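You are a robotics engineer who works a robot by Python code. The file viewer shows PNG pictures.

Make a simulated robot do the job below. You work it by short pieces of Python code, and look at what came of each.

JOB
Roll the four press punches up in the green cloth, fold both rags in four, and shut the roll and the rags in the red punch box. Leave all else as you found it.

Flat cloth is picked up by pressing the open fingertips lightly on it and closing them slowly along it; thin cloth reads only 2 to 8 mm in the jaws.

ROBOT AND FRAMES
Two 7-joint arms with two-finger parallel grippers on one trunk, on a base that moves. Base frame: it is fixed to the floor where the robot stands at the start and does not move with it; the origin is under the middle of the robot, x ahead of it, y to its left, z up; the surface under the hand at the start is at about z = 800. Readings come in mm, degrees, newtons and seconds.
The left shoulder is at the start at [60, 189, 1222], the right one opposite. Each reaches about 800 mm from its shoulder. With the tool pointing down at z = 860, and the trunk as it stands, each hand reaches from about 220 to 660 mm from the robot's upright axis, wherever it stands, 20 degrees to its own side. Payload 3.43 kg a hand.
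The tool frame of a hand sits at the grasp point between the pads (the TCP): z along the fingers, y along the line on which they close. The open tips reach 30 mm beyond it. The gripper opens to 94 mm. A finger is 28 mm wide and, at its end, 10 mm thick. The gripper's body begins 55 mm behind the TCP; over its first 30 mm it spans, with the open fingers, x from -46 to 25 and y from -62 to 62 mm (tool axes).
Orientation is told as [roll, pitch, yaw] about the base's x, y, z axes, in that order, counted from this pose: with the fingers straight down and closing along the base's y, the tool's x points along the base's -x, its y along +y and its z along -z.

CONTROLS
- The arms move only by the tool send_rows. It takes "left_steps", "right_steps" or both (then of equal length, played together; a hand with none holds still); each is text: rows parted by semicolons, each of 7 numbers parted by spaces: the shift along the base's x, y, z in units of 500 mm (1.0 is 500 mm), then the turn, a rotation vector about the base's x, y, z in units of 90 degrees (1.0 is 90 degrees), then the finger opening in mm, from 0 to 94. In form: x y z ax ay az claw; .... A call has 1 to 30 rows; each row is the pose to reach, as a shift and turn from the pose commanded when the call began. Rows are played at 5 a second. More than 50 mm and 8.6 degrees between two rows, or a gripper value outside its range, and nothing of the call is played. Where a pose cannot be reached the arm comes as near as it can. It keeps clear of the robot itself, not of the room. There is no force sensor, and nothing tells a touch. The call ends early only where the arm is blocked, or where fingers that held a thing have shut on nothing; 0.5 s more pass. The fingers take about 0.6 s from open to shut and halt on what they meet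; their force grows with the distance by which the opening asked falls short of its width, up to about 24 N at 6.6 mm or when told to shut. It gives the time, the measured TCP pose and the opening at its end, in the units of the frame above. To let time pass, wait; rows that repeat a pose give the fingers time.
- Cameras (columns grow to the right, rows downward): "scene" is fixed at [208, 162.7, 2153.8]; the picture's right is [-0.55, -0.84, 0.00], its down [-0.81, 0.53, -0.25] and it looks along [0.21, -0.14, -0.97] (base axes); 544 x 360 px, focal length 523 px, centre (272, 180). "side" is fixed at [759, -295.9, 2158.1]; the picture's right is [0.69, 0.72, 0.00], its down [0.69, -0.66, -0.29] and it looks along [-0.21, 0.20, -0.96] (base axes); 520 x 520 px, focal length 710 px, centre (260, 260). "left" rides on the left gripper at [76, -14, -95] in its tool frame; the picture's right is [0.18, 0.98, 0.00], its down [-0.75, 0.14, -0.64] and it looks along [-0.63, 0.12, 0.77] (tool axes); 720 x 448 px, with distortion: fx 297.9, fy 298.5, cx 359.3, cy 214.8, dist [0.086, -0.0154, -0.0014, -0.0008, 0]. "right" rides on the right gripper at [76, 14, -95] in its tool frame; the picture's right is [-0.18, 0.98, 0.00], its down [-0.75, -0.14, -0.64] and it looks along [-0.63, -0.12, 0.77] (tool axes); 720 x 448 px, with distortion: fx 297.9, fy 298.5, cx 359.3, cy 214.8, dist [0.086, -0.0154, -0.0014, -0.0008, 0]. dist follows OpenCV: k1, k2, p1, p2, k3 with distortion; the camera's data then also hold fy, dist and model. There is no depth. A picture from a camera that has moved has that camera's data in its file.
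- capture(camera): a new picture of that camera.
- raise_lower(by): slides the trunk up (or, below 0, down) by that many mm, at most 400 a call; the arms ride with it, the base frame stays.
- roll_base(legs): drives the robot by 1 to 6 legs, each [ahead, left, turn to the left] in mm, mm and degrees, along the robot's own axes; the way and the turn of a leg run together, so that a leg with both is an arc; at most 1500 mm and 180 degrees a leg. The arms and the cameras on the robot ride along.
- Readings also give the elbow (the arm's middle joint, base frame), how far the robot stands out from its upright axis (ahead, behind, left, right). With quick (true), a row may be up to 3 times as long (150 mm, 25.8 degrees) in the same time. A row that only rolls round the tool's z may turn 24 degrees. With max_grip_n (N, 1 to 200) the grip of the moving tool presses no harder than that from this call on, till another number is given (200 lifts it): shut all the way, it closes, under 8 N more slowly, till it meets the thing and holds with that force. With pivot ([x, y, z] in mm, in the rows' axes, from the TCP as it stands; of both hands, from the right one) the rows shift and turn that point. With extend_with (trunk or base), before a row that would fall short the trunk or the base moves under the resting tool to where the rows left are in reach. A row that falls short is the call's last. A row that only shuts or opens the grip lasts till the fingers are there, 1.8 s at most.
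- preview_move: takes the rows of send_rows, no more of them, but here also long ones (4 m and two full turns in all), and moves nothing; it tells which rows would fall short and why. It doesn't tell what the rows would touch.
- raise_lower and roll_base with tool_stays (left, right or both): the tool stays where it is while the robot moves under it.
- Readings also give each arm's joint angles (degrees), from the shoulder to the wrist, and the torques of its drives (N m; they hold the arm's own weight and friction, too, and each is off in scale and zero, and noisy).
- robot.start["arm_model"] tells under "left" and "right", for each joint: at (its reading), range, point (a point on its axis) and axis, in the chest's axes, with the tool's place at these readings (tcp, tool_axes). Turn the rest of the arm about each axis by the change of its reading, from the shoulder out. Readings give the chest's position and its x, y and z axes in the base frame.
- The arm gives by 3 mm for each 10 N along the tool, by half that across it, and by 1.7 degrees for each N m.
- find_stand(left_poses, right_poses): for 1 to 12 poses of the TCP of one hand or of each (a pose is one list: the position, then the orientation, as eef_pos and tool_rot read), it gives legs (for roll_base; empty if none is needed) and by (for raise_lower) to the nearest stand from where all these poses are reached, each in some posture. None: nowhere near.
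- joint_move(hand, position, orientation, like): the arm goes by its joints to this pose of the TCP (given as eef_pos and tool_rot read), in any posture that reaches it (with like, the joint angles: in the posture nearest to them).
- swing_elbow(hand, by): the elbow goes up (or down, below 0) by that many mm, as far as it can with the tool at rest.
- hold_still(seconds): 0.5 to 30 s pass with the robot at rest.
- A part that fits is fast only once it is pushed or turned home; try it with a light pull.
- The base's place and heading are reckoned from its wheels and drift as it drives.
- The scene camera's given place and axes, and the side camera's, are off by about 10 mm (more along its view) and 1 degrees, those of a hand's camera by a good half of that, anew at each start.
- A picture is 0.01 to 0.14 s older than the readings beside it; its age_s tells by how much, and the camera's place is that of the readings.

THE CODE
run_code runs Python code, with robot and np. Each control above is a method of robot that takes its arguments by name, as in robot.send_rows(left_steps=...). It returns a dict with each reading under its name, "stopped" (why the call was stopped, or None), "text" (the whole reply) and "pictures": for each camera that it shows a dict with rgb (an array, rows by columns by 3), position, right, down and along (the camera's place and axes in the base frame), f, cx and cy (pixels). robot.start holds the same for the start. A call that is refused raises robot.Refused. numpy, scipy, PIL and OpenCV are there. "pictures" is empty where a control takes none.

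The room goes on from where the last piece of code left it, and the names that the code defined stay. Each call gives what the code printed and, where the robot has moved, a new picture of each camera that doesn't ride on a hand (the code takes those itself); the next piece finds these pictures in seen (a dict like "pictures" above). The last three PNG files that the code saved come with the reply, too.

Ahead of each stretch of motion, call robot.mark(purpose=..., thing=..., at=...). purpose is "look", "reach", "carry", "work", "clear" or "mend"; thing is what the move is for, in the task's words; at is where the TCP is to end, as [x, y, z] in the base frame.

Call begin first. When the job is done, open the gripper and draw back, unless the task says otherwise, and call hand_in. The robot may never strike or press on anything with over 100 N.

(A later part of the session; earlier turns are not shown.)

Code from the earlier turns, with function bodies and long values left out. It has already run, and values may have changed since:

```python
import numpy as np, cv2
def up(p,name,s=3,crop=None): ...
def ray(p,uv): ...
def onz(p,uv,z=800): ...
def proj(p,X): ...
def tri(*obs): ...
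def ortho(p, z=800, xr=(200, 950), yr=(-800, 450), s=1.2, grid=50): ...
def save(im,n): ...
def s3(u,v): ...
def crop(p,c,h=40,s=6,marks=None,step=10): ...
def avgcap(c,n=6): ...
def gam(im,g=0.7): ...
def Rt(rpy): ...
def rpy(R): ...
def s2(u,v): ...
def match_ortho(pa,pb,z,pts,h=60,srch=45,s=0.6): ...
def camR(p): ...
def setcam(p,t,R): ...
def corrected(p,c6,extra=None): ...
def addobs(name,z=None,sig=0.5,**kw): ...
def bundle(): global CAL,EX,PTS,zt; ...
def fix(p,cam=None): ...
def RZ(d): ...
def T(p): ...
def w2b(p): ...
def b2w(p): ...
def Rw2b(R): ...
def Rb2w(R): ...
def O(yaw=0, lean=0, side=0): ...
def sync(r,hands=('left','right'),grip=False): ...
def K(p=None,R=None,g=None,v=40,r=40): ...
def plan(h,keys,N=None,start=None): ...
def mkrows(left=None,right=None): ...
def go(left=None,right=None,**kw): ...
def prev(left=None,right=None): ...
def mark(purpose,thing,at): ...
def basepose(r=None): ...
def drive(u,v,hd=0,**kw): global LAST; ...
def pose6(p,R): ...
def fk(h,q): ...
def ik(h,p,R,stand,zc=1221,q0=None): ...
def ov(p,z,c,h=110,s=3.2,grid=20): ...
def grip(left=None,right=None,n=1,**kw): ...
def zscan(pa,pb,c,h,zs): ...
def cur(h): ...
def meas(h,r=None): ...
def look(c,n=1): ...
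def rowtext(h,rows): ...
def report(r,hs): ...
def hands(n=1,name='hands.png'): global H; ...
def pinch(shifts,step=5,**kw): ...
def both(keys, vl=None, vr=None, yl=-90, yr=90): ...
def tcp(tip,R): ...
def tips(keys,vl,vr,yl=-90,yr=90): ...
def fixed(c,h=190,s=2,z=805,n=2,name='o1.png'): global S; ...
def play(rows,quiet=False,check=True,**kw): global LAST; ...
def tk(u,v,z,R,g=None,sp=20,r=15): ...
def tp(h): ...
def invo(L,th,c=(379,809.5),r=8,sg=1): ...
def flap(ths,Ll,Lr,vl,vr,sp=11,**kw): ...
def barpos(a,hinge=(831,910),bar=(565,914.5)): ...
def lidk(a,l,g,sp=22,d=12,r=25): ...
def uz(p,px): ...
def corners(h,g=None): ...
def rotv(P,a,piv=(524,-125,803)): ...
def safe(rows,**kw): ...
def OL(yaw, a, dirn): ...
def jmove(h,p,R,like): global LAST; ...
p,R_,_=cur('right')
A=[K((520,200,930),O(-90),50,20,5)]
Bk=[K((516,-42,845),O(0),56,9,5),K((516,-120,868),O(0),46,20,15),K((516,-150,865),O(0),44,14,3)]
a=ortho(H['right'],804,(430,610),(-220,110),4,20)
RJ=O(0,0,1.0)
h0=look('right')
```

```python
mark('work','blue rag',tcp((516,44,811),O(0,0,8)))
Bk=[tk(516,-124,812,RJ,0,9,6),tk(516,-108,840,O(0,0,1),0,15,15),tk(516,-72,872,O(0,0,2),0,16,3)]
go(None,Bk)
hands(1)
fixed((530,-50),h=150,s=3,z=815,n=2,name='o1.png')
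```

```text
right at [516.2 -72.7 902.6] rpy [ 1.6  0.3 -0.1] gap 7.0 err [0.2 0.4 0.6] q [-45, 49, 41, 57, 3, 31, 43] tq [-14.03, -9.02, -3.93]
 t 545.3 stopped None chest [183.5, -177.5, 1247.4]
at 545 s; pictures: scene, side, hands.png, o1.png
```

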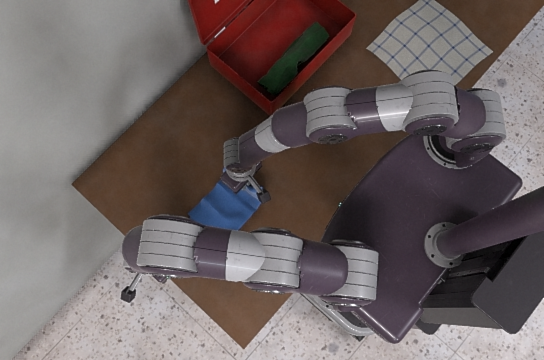

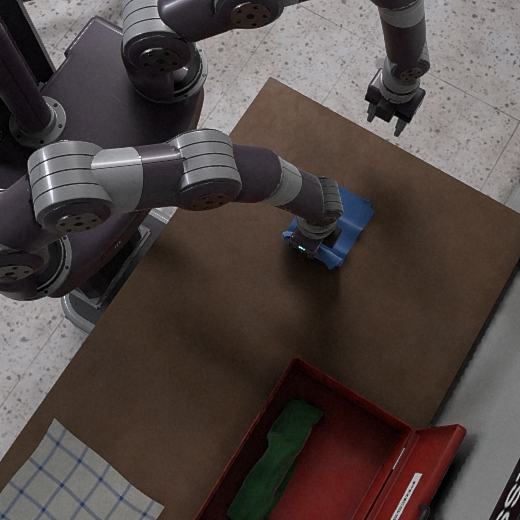

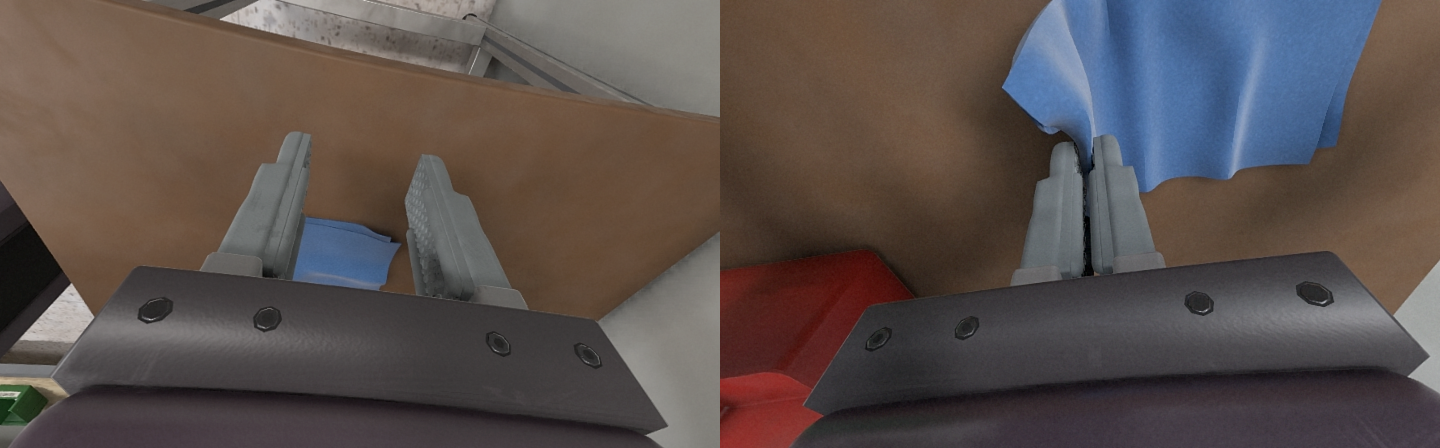

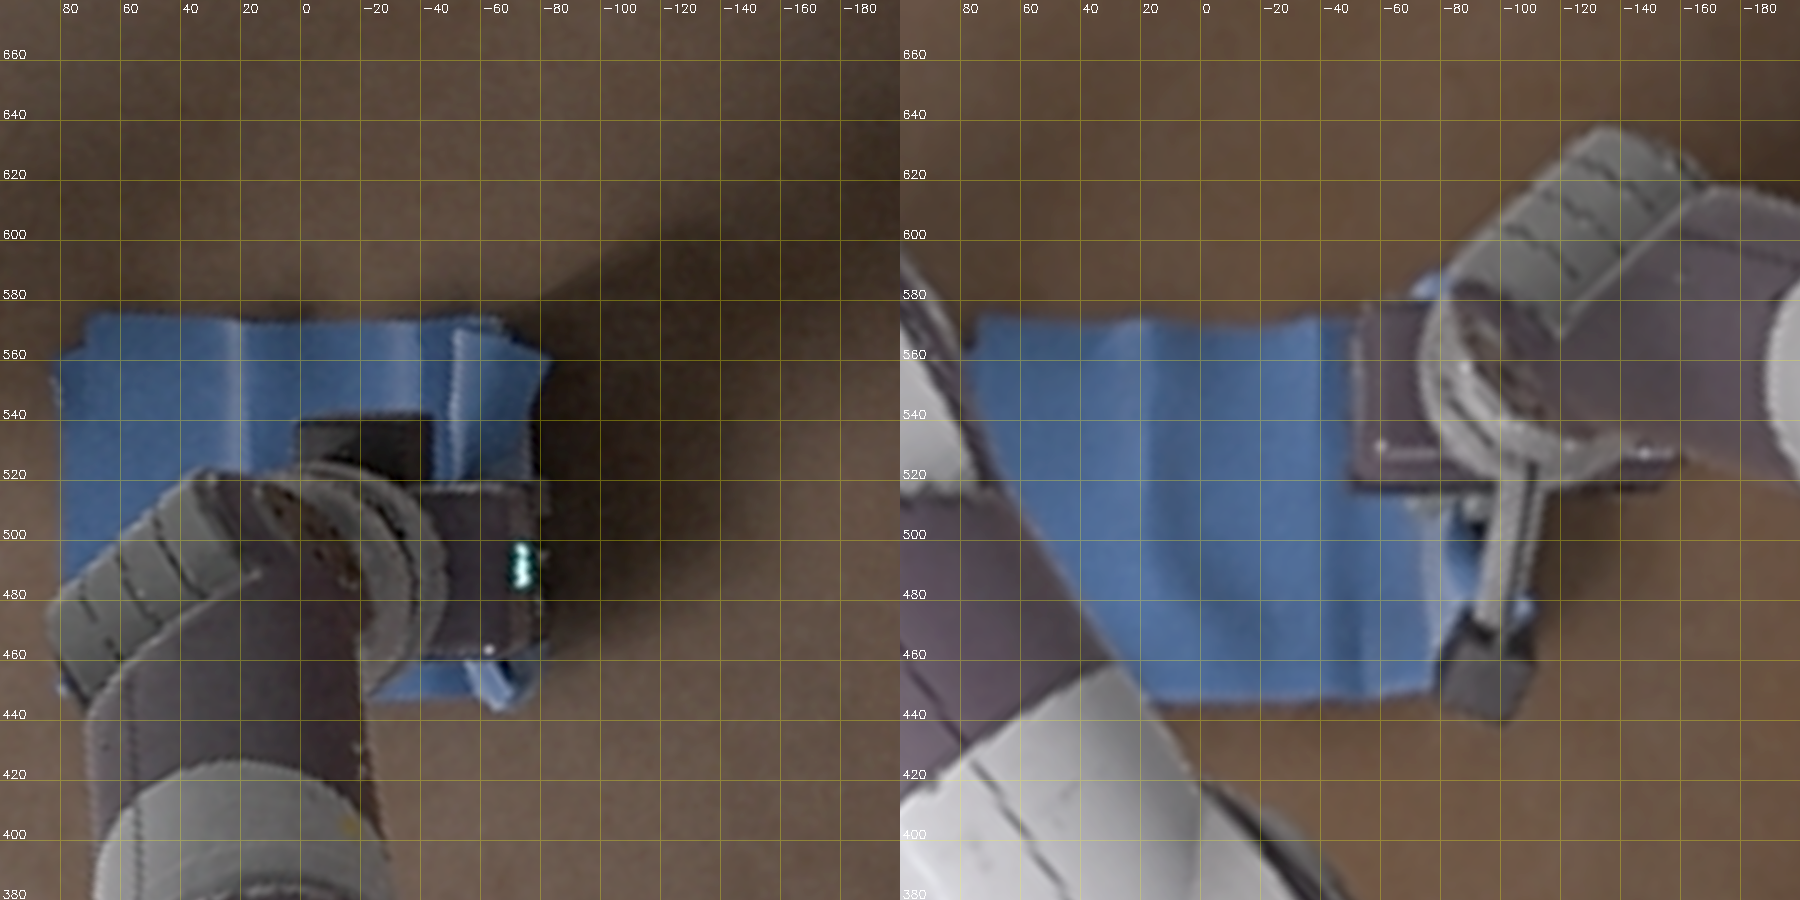

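```python
for q in[(1311-720,163),(1337-720,146),(1375-720,15),(1345-720,80)]: print(q,onz(H['right'],q,803.5).round(1))
Bk=[tk(516,-36,881,O(0,0,4),0,16,15),tk(516,0,864,O(0,0,6),0,16,15),tk(516,30,833,O(0,0,8),0,14,10),tk(516,43,813,O(0,0,8),0,9,3)]
r=prev(None,Bk);go(None,Bk)
hands(1)
fixed((530,0),h=150,s=3,z=808,n=2,name='o1.png')
```

```text
(591, 163) [589.7  84.4 803.5]
(617, 146) [579.   97.5 803.5]
(655, 15) [500.4  89.  803.5]
(625, 80) [532.4  86.4 803.5]
12 rows: every row is in reach
right at [516.4  38.4 842.7] rpy [ 7.8  0.3 -0.1] gap 7.0 err [ 0.4 -0.4 -0. ] q [-52, 79, 23, 33, 8, 39, 46] tq [-17.07, -9.19, -4.45]
 t 548.1 stopped None chest [183.5, -177.0, 1247.3]
at 548 s; pictures: scene, side, hands.png, o1.png
```

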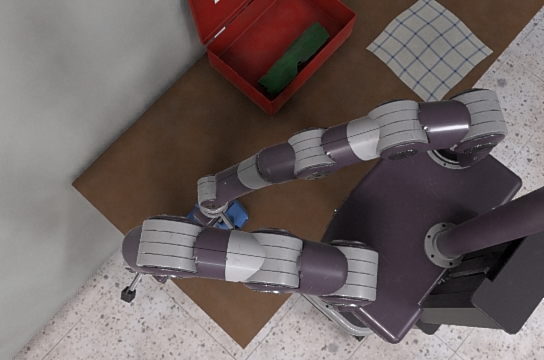

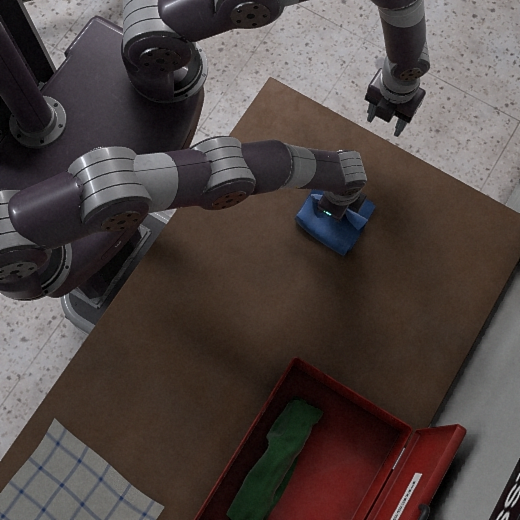

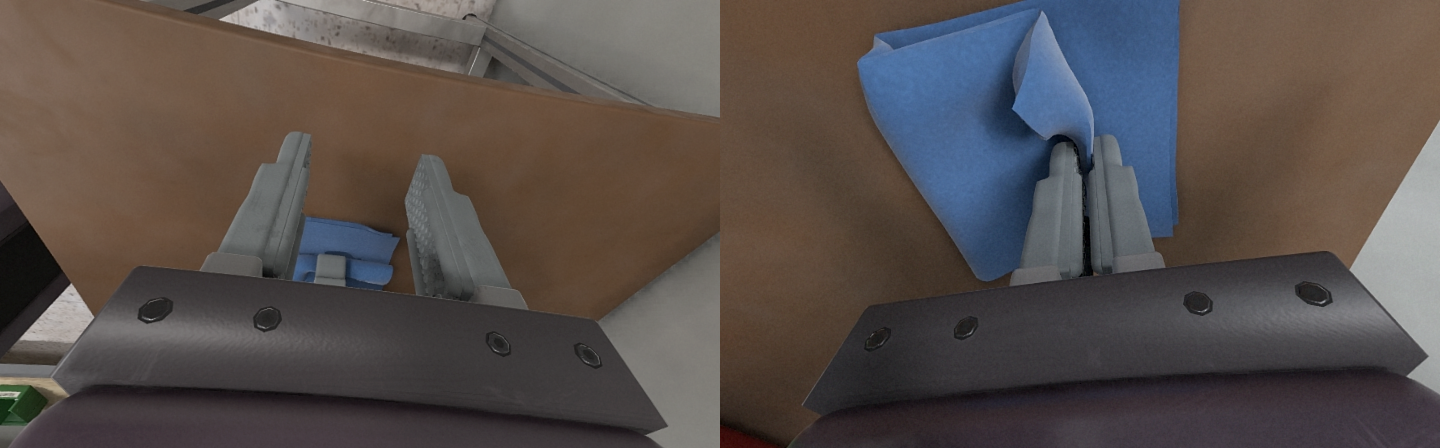

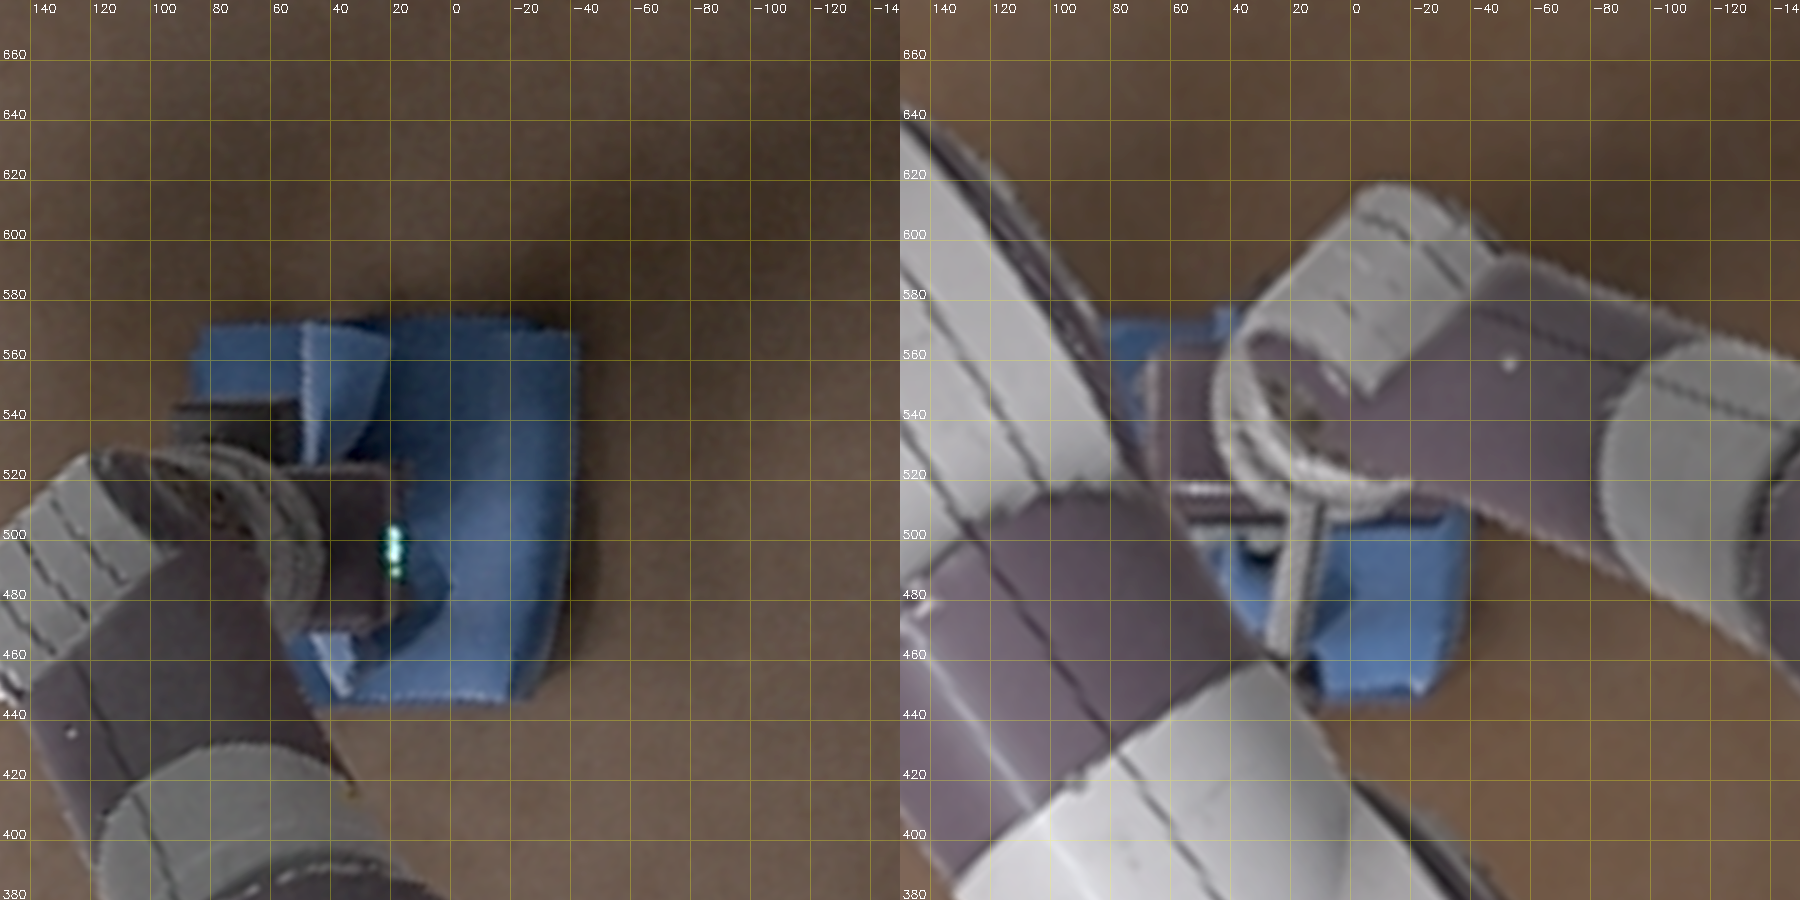

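```python
RK=O(0,0,10)
mark('clear','blue rag',(516,55,885))
Bk=[tk(516,46,812,O(0,0,8),0,3,0),tk(516,52,812,O(0,0,9),18,6,0),tk(516,63,813,RK,38,11,0),tk(516,72,830,O(0,0,11),42,12,8),tk(516,62,858,O(0,0,9),46,14,3)]
r=prev(None,Bk);go(None,Bk)
hands(2)
a=ortho(H['right'],806,(430,610),(-70,130),4.5,20)
save(gam(a,.8),'c.png')
fixed((530,0),h=150,s=3,z=808,n=2,name='o1.png')
```

```text
8 rows: every row is in reach
right at [516.7  57.1 887.9] rpy [ 8.9  0.3 -0.1] gap 46.1 err [ 0.7 -0.2  0.3] q [-53, 73, 23, 35, 8, 41, 47] tq [-16.46, -10.13, -4.81]
 t 550.2 stopped None chest [183.4, -177.1, 1247.2]
at 550 s; pictures: scene, side, hands.png, c.png, o1.png
```

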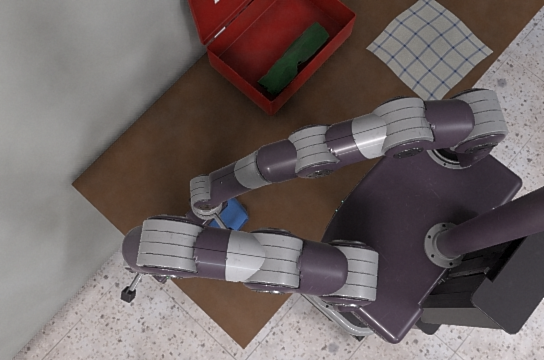

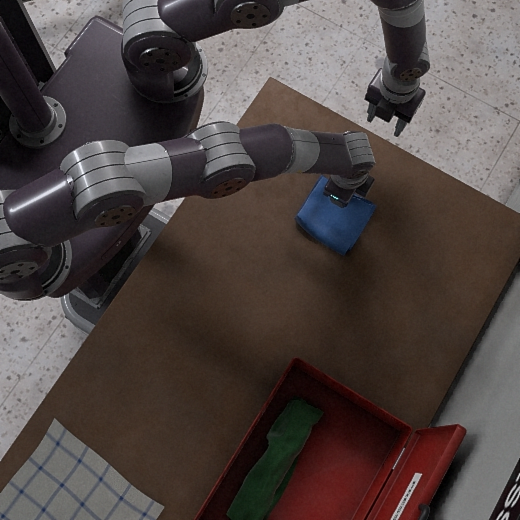

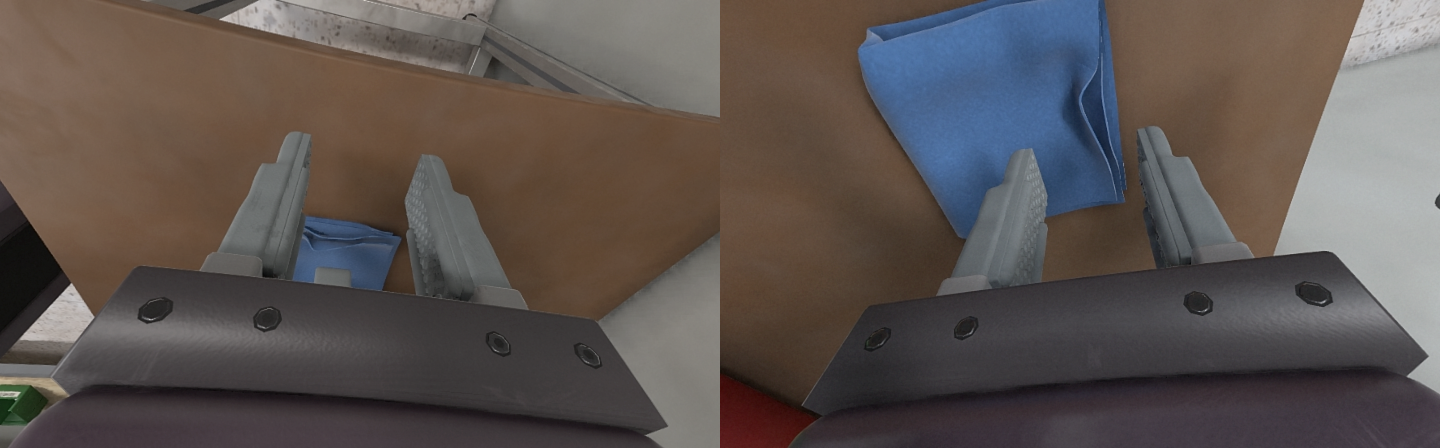

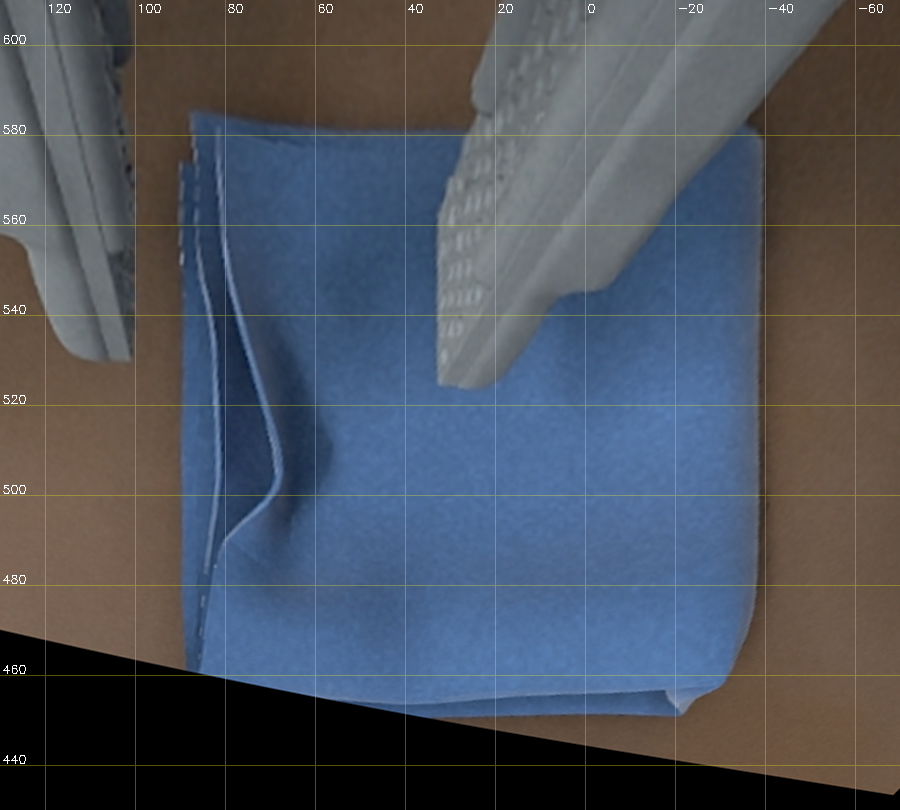

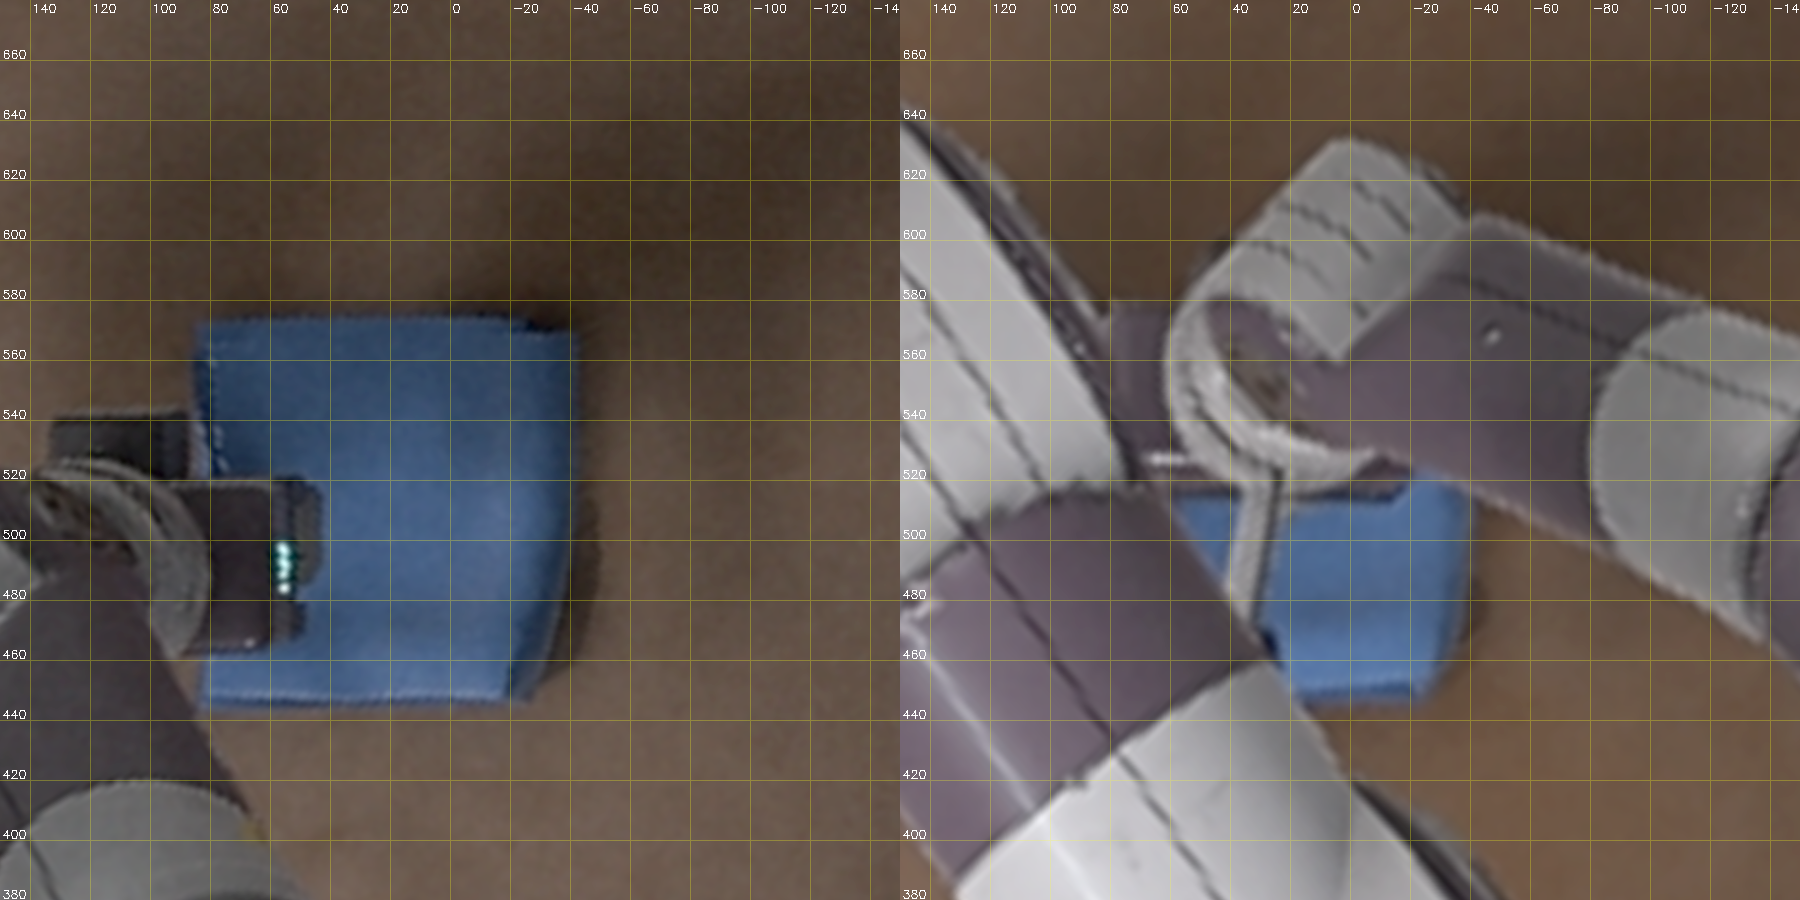

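```python
RS=O(0,0,2)
mark('reach','blue rag',(516,-26,831))
Bk=[K((516,-5,880),O(0,0,4),40,20,20),K((516.5,-26,852),RS,38,14,8),K((516.5,-26.5,831.0),RS,38,6,3)]
r=prev(None,Bk);go(None,Bk)
h0=look('right')
pinch({'right':(0,13,0)},step=5)
hands(2)
save(np.hstack([gam(crop(x,(400,150),(150,140),3),.75) for x in(h0,H['right'])]),'c.png')
```

```text
10 rows: every row is in reach
right at [517.2 -26.3 832.8] rpy [ 2.   0.3 -0.1] gap 36.8 err [0.7 0.2 1.8] q [-48, 70, 33, 39, 3, 36, 46] tq [-14.47, -7.48, -3.08]
 t 552.4 stopped None chest [183.2, -177.5, 1246.9]
right at [517.3 -13.5 833.3] rpy [ 1.9 -0.1 -0.1] gap 2.2 err [0.8 0.  2.3] q [-50, 73, 31, 37, 2, 38, 48] tq [-13.68, -7.61, -3.84]
 t 554.6 stopped None chest [182.9, -178.0, 1246.8]
at 555 s; pictures: scene, side, hands.png, c.png
```

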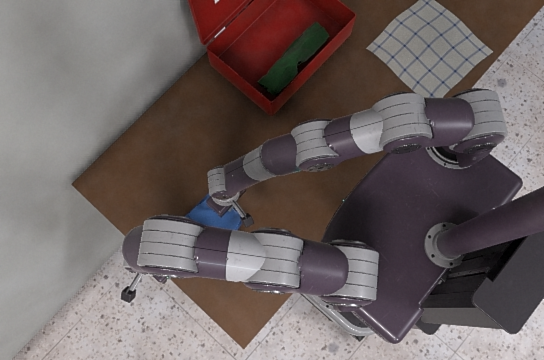

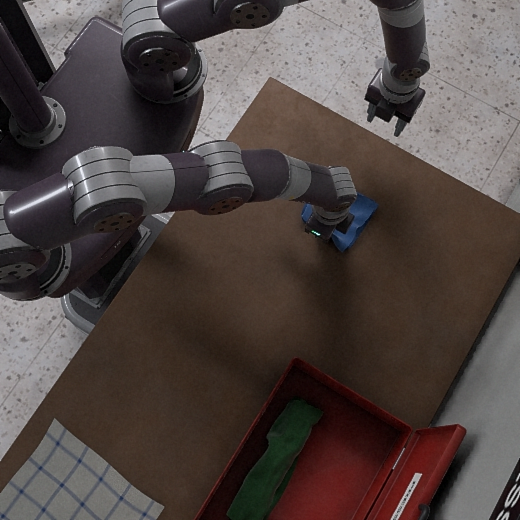

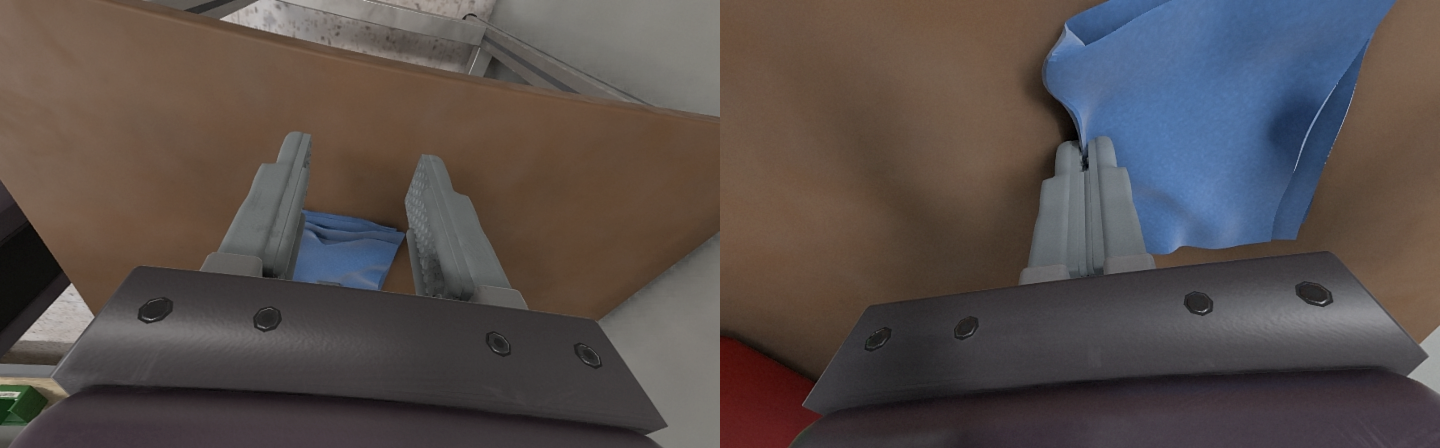

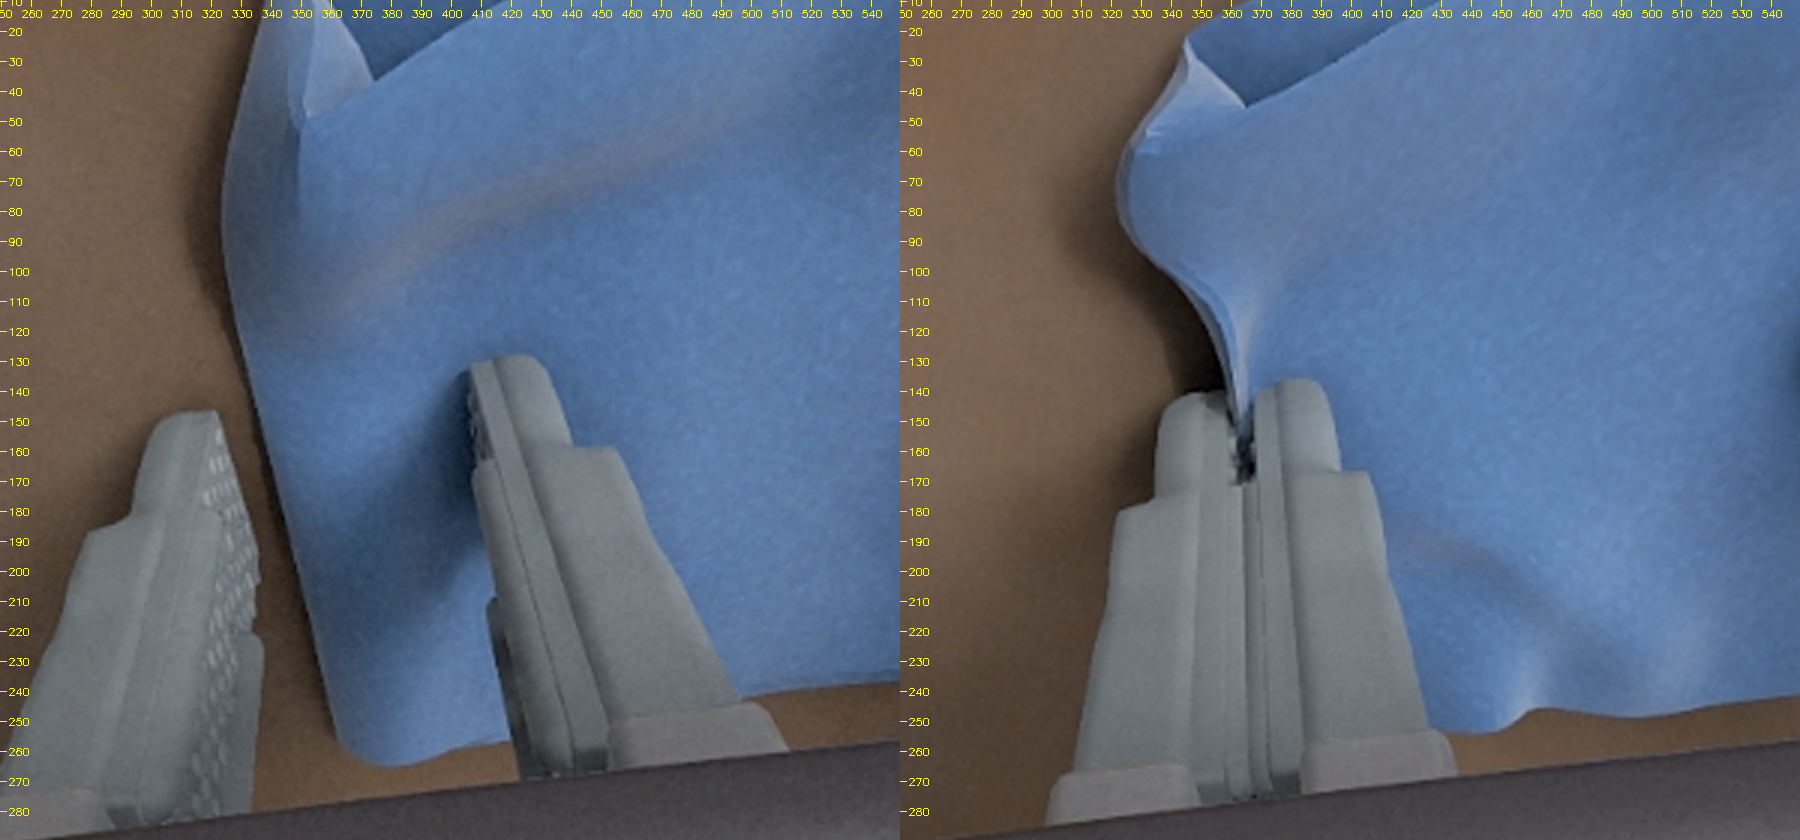

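```python
hands(3)
a=ortho(H['right'],806,(430,610),(-70,130),4.5,20)
b=gam(crop(H['left'],(350,250),(67,45),9),.8)
save(np.hstack([gam(a,.8),b[:810]]),'c.png')
fixed((520,30),h=100,s=4.4,z=808,n=4,name='o1.png')
```

```text
at 555 s; pictures: hands.png, o1.png
```

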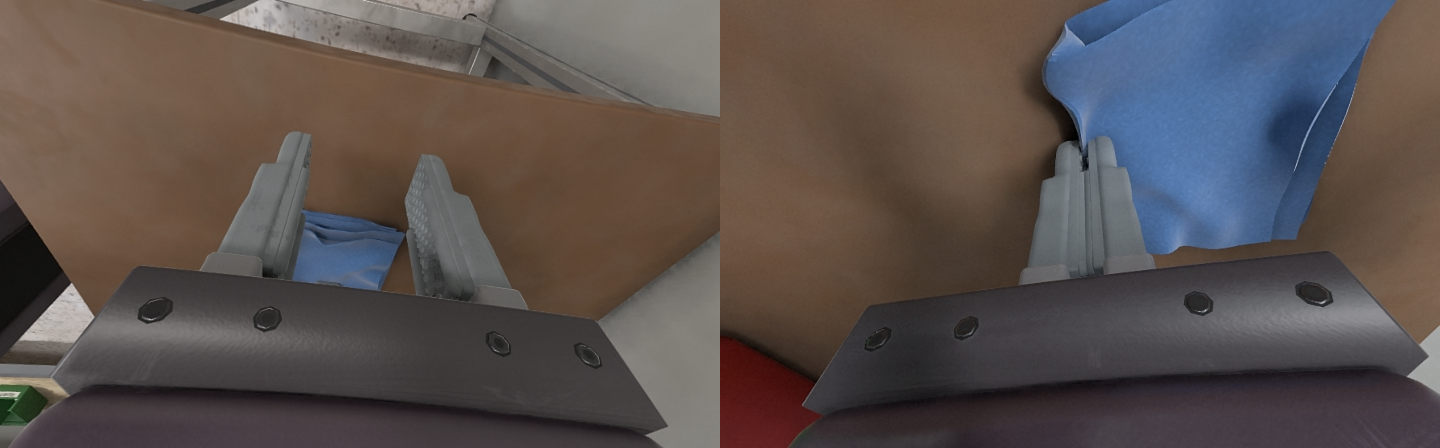

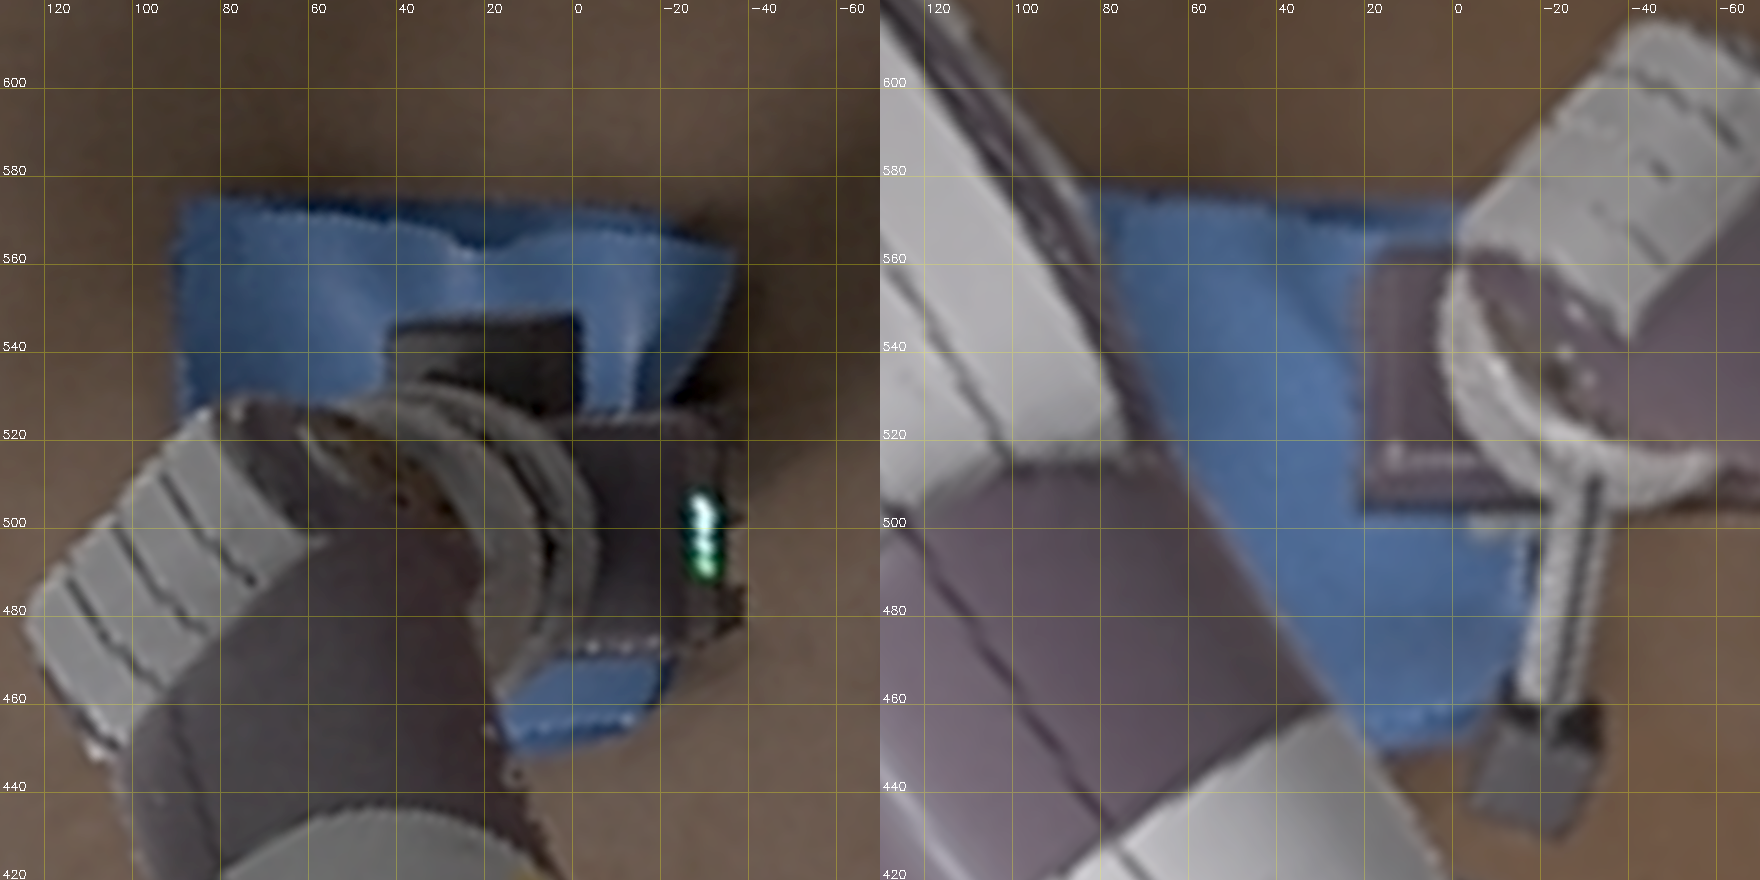

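```python
save(np.hstack([gam(a,.8)[:800],b[:800]]),'c2.png')
print(a.shape,b.shape)
```

```text
(810, 900, 3) (810, 1206, 3)
at 555 s; pictures: none, as the robot has not moved
```

```python
save(cv2.resize(np.hstack([gam(a,.8)[:800],b[:800]]),None,fx=.85,fy=.85),'c3.png')
```

```text
at 555 s; pictures: c3.png
```

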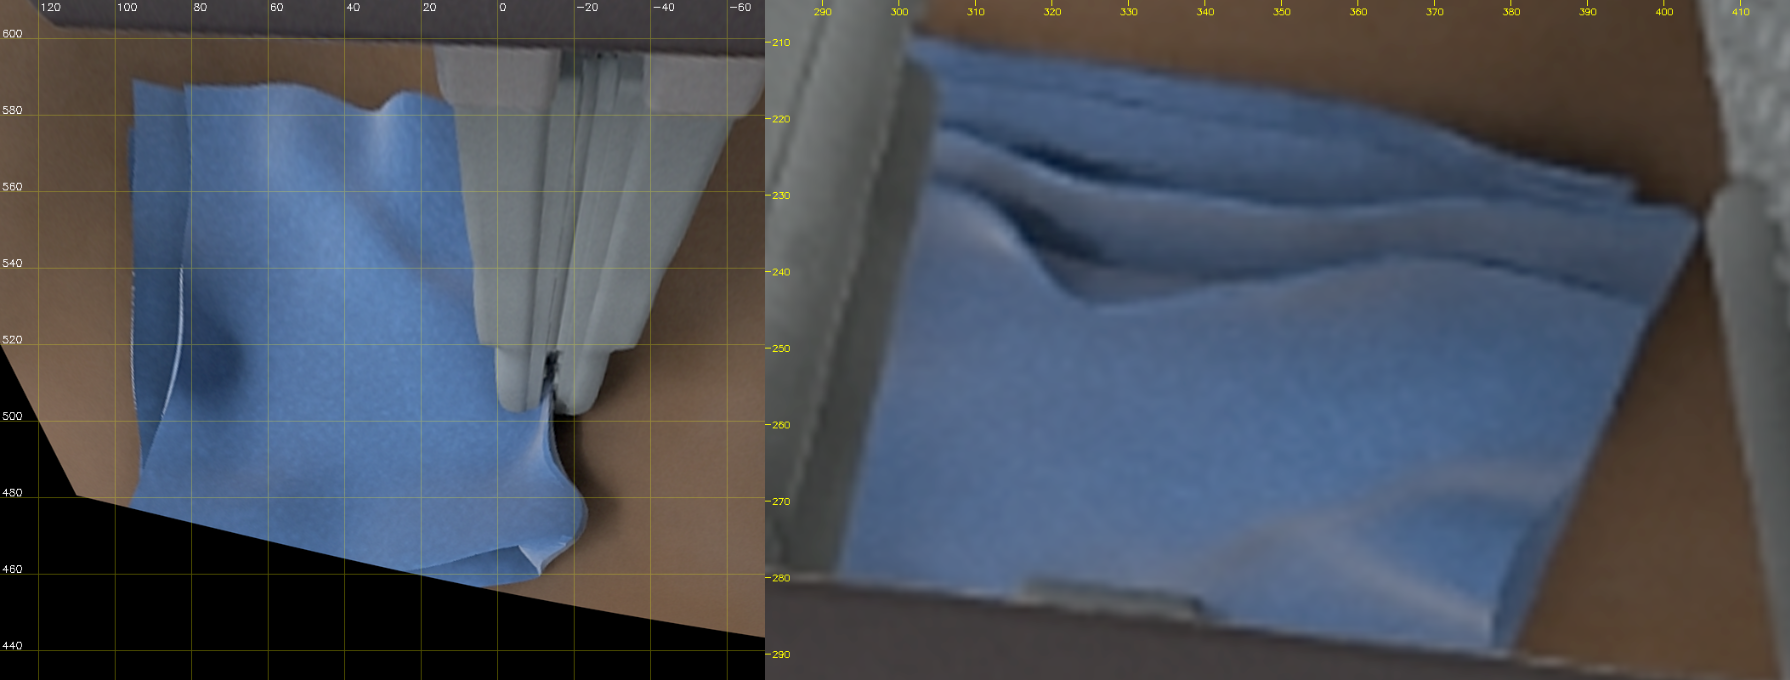

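```python
mark('carry','blue rag',tcp((735,-354,813),O(90,22)))
Bk=[tk(517,-10,815,O(0,0,1),0,9,6),tk(517,12,860,O(0),0,14,15),tk(517,25,890,O(0,0,2),0,14,5)]
r=prev(None,Bk);go(None,Bk)
hands(2)
save(np.hstack([gam(crop(H['left'],(350,245),(75,50),6),.8),gam(crop(H['right'],(390,120),(150,100),3),.8)]),'c.png')
fixed((520,30),h=100,s=4.4,z=830,n=2,name='o1.png')
```

```text
9 rows: every row is in reach
right at [517.1  24.6 920.2] rpy [ 1.5  0.2 -0.2] gap 2.2 err [0.1 0.6 0.2] q [-52, 65, 27, 40, 2, 47, 51] tq [-16.09, -10.21, -5.13]
 t 556.8 stopped None chest [183.2, -177.1, 1246.8]
at 557 s; pictures: scene, side, hands.png, c.png, o1.png
```

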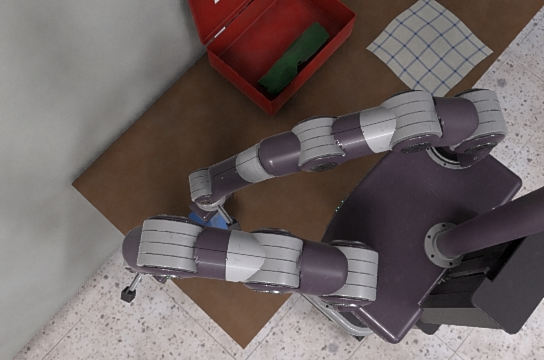

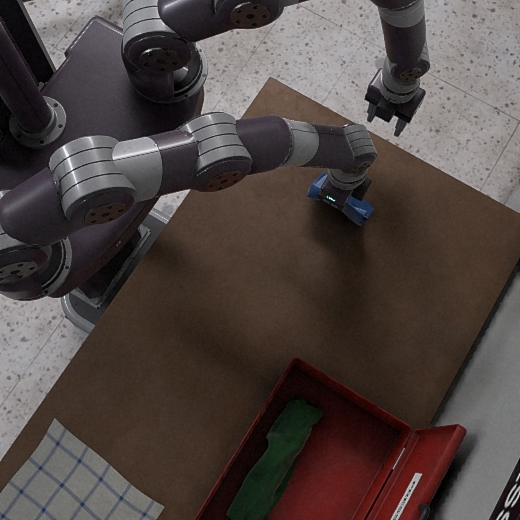

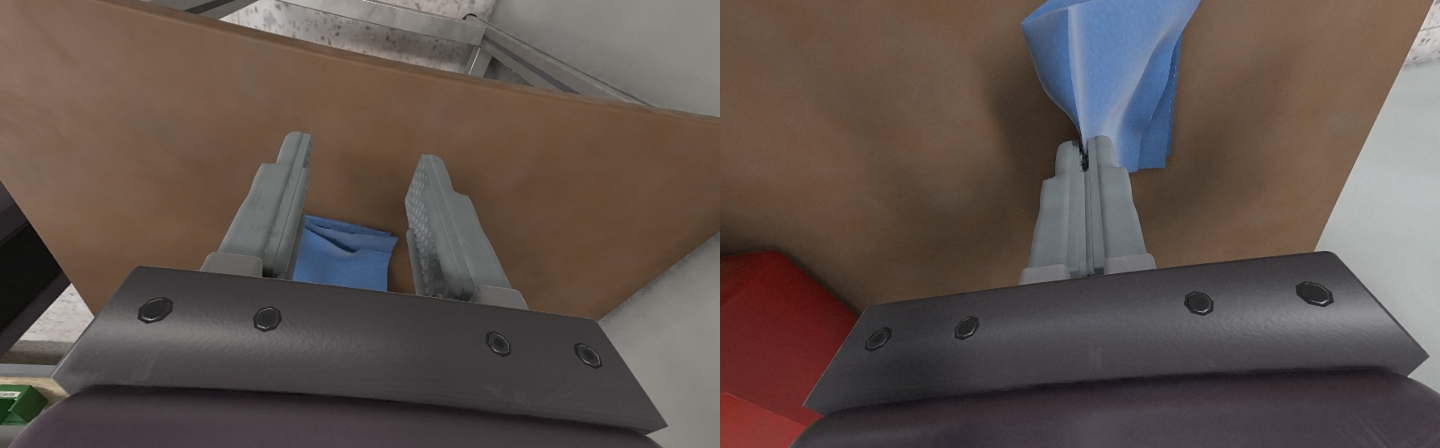

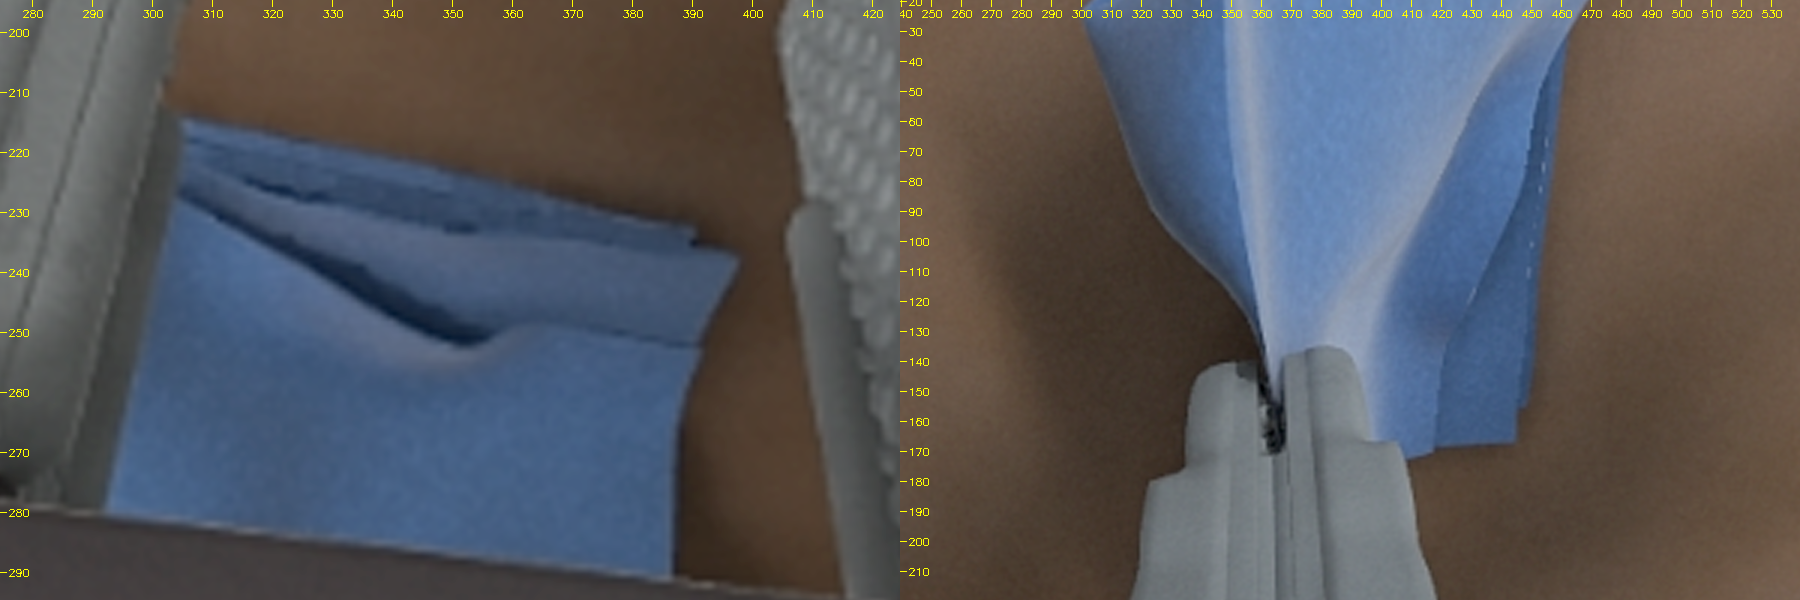

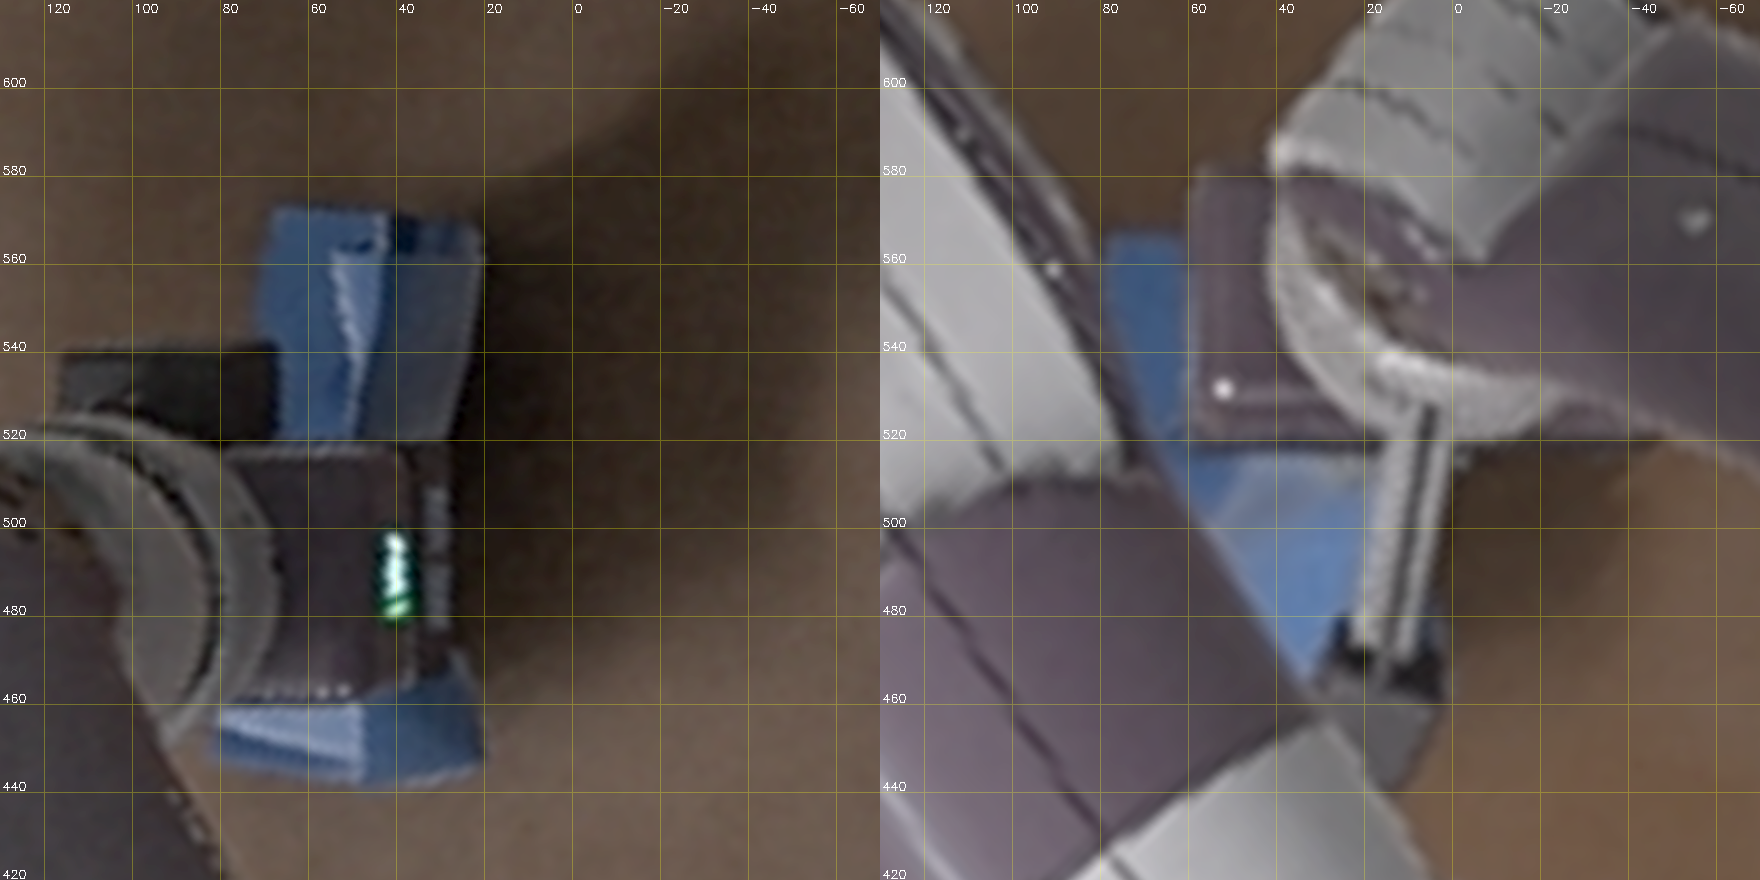

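```python
Bk=[tk(517,30,915,O(0,0,3),0,12,8),tk(517,20,945,O(0,0,2),0,12,5)]
r=prev(None,Bk);go(None,Bk)
hands(2)
save(np.hstack([gam(crop(H['left'],(350,245),(75,50),6),.8),gam(crop(H['right'],(390,120),(150,100),3),.8)]),'c.png')
fixed((520,30),h=100,s=4.4,z=880,n=3,name='o1.png')
```

```text
6 rows: every row is in reach
right at [517.4  19.  975.6] rpy [ 1.8  0.3 -0.1] gap 2.2 err [0.4 0.1 0.6] q [-52, 54, 29, 46, 2, 49, 51] tq [-15.66, -10.33, -5.37]
 t 558.4 stopped None chest [183.2, -177.2, 1246.9]
at 559 s; pictures: scene, side, hands.png, c.png, o1.png
```

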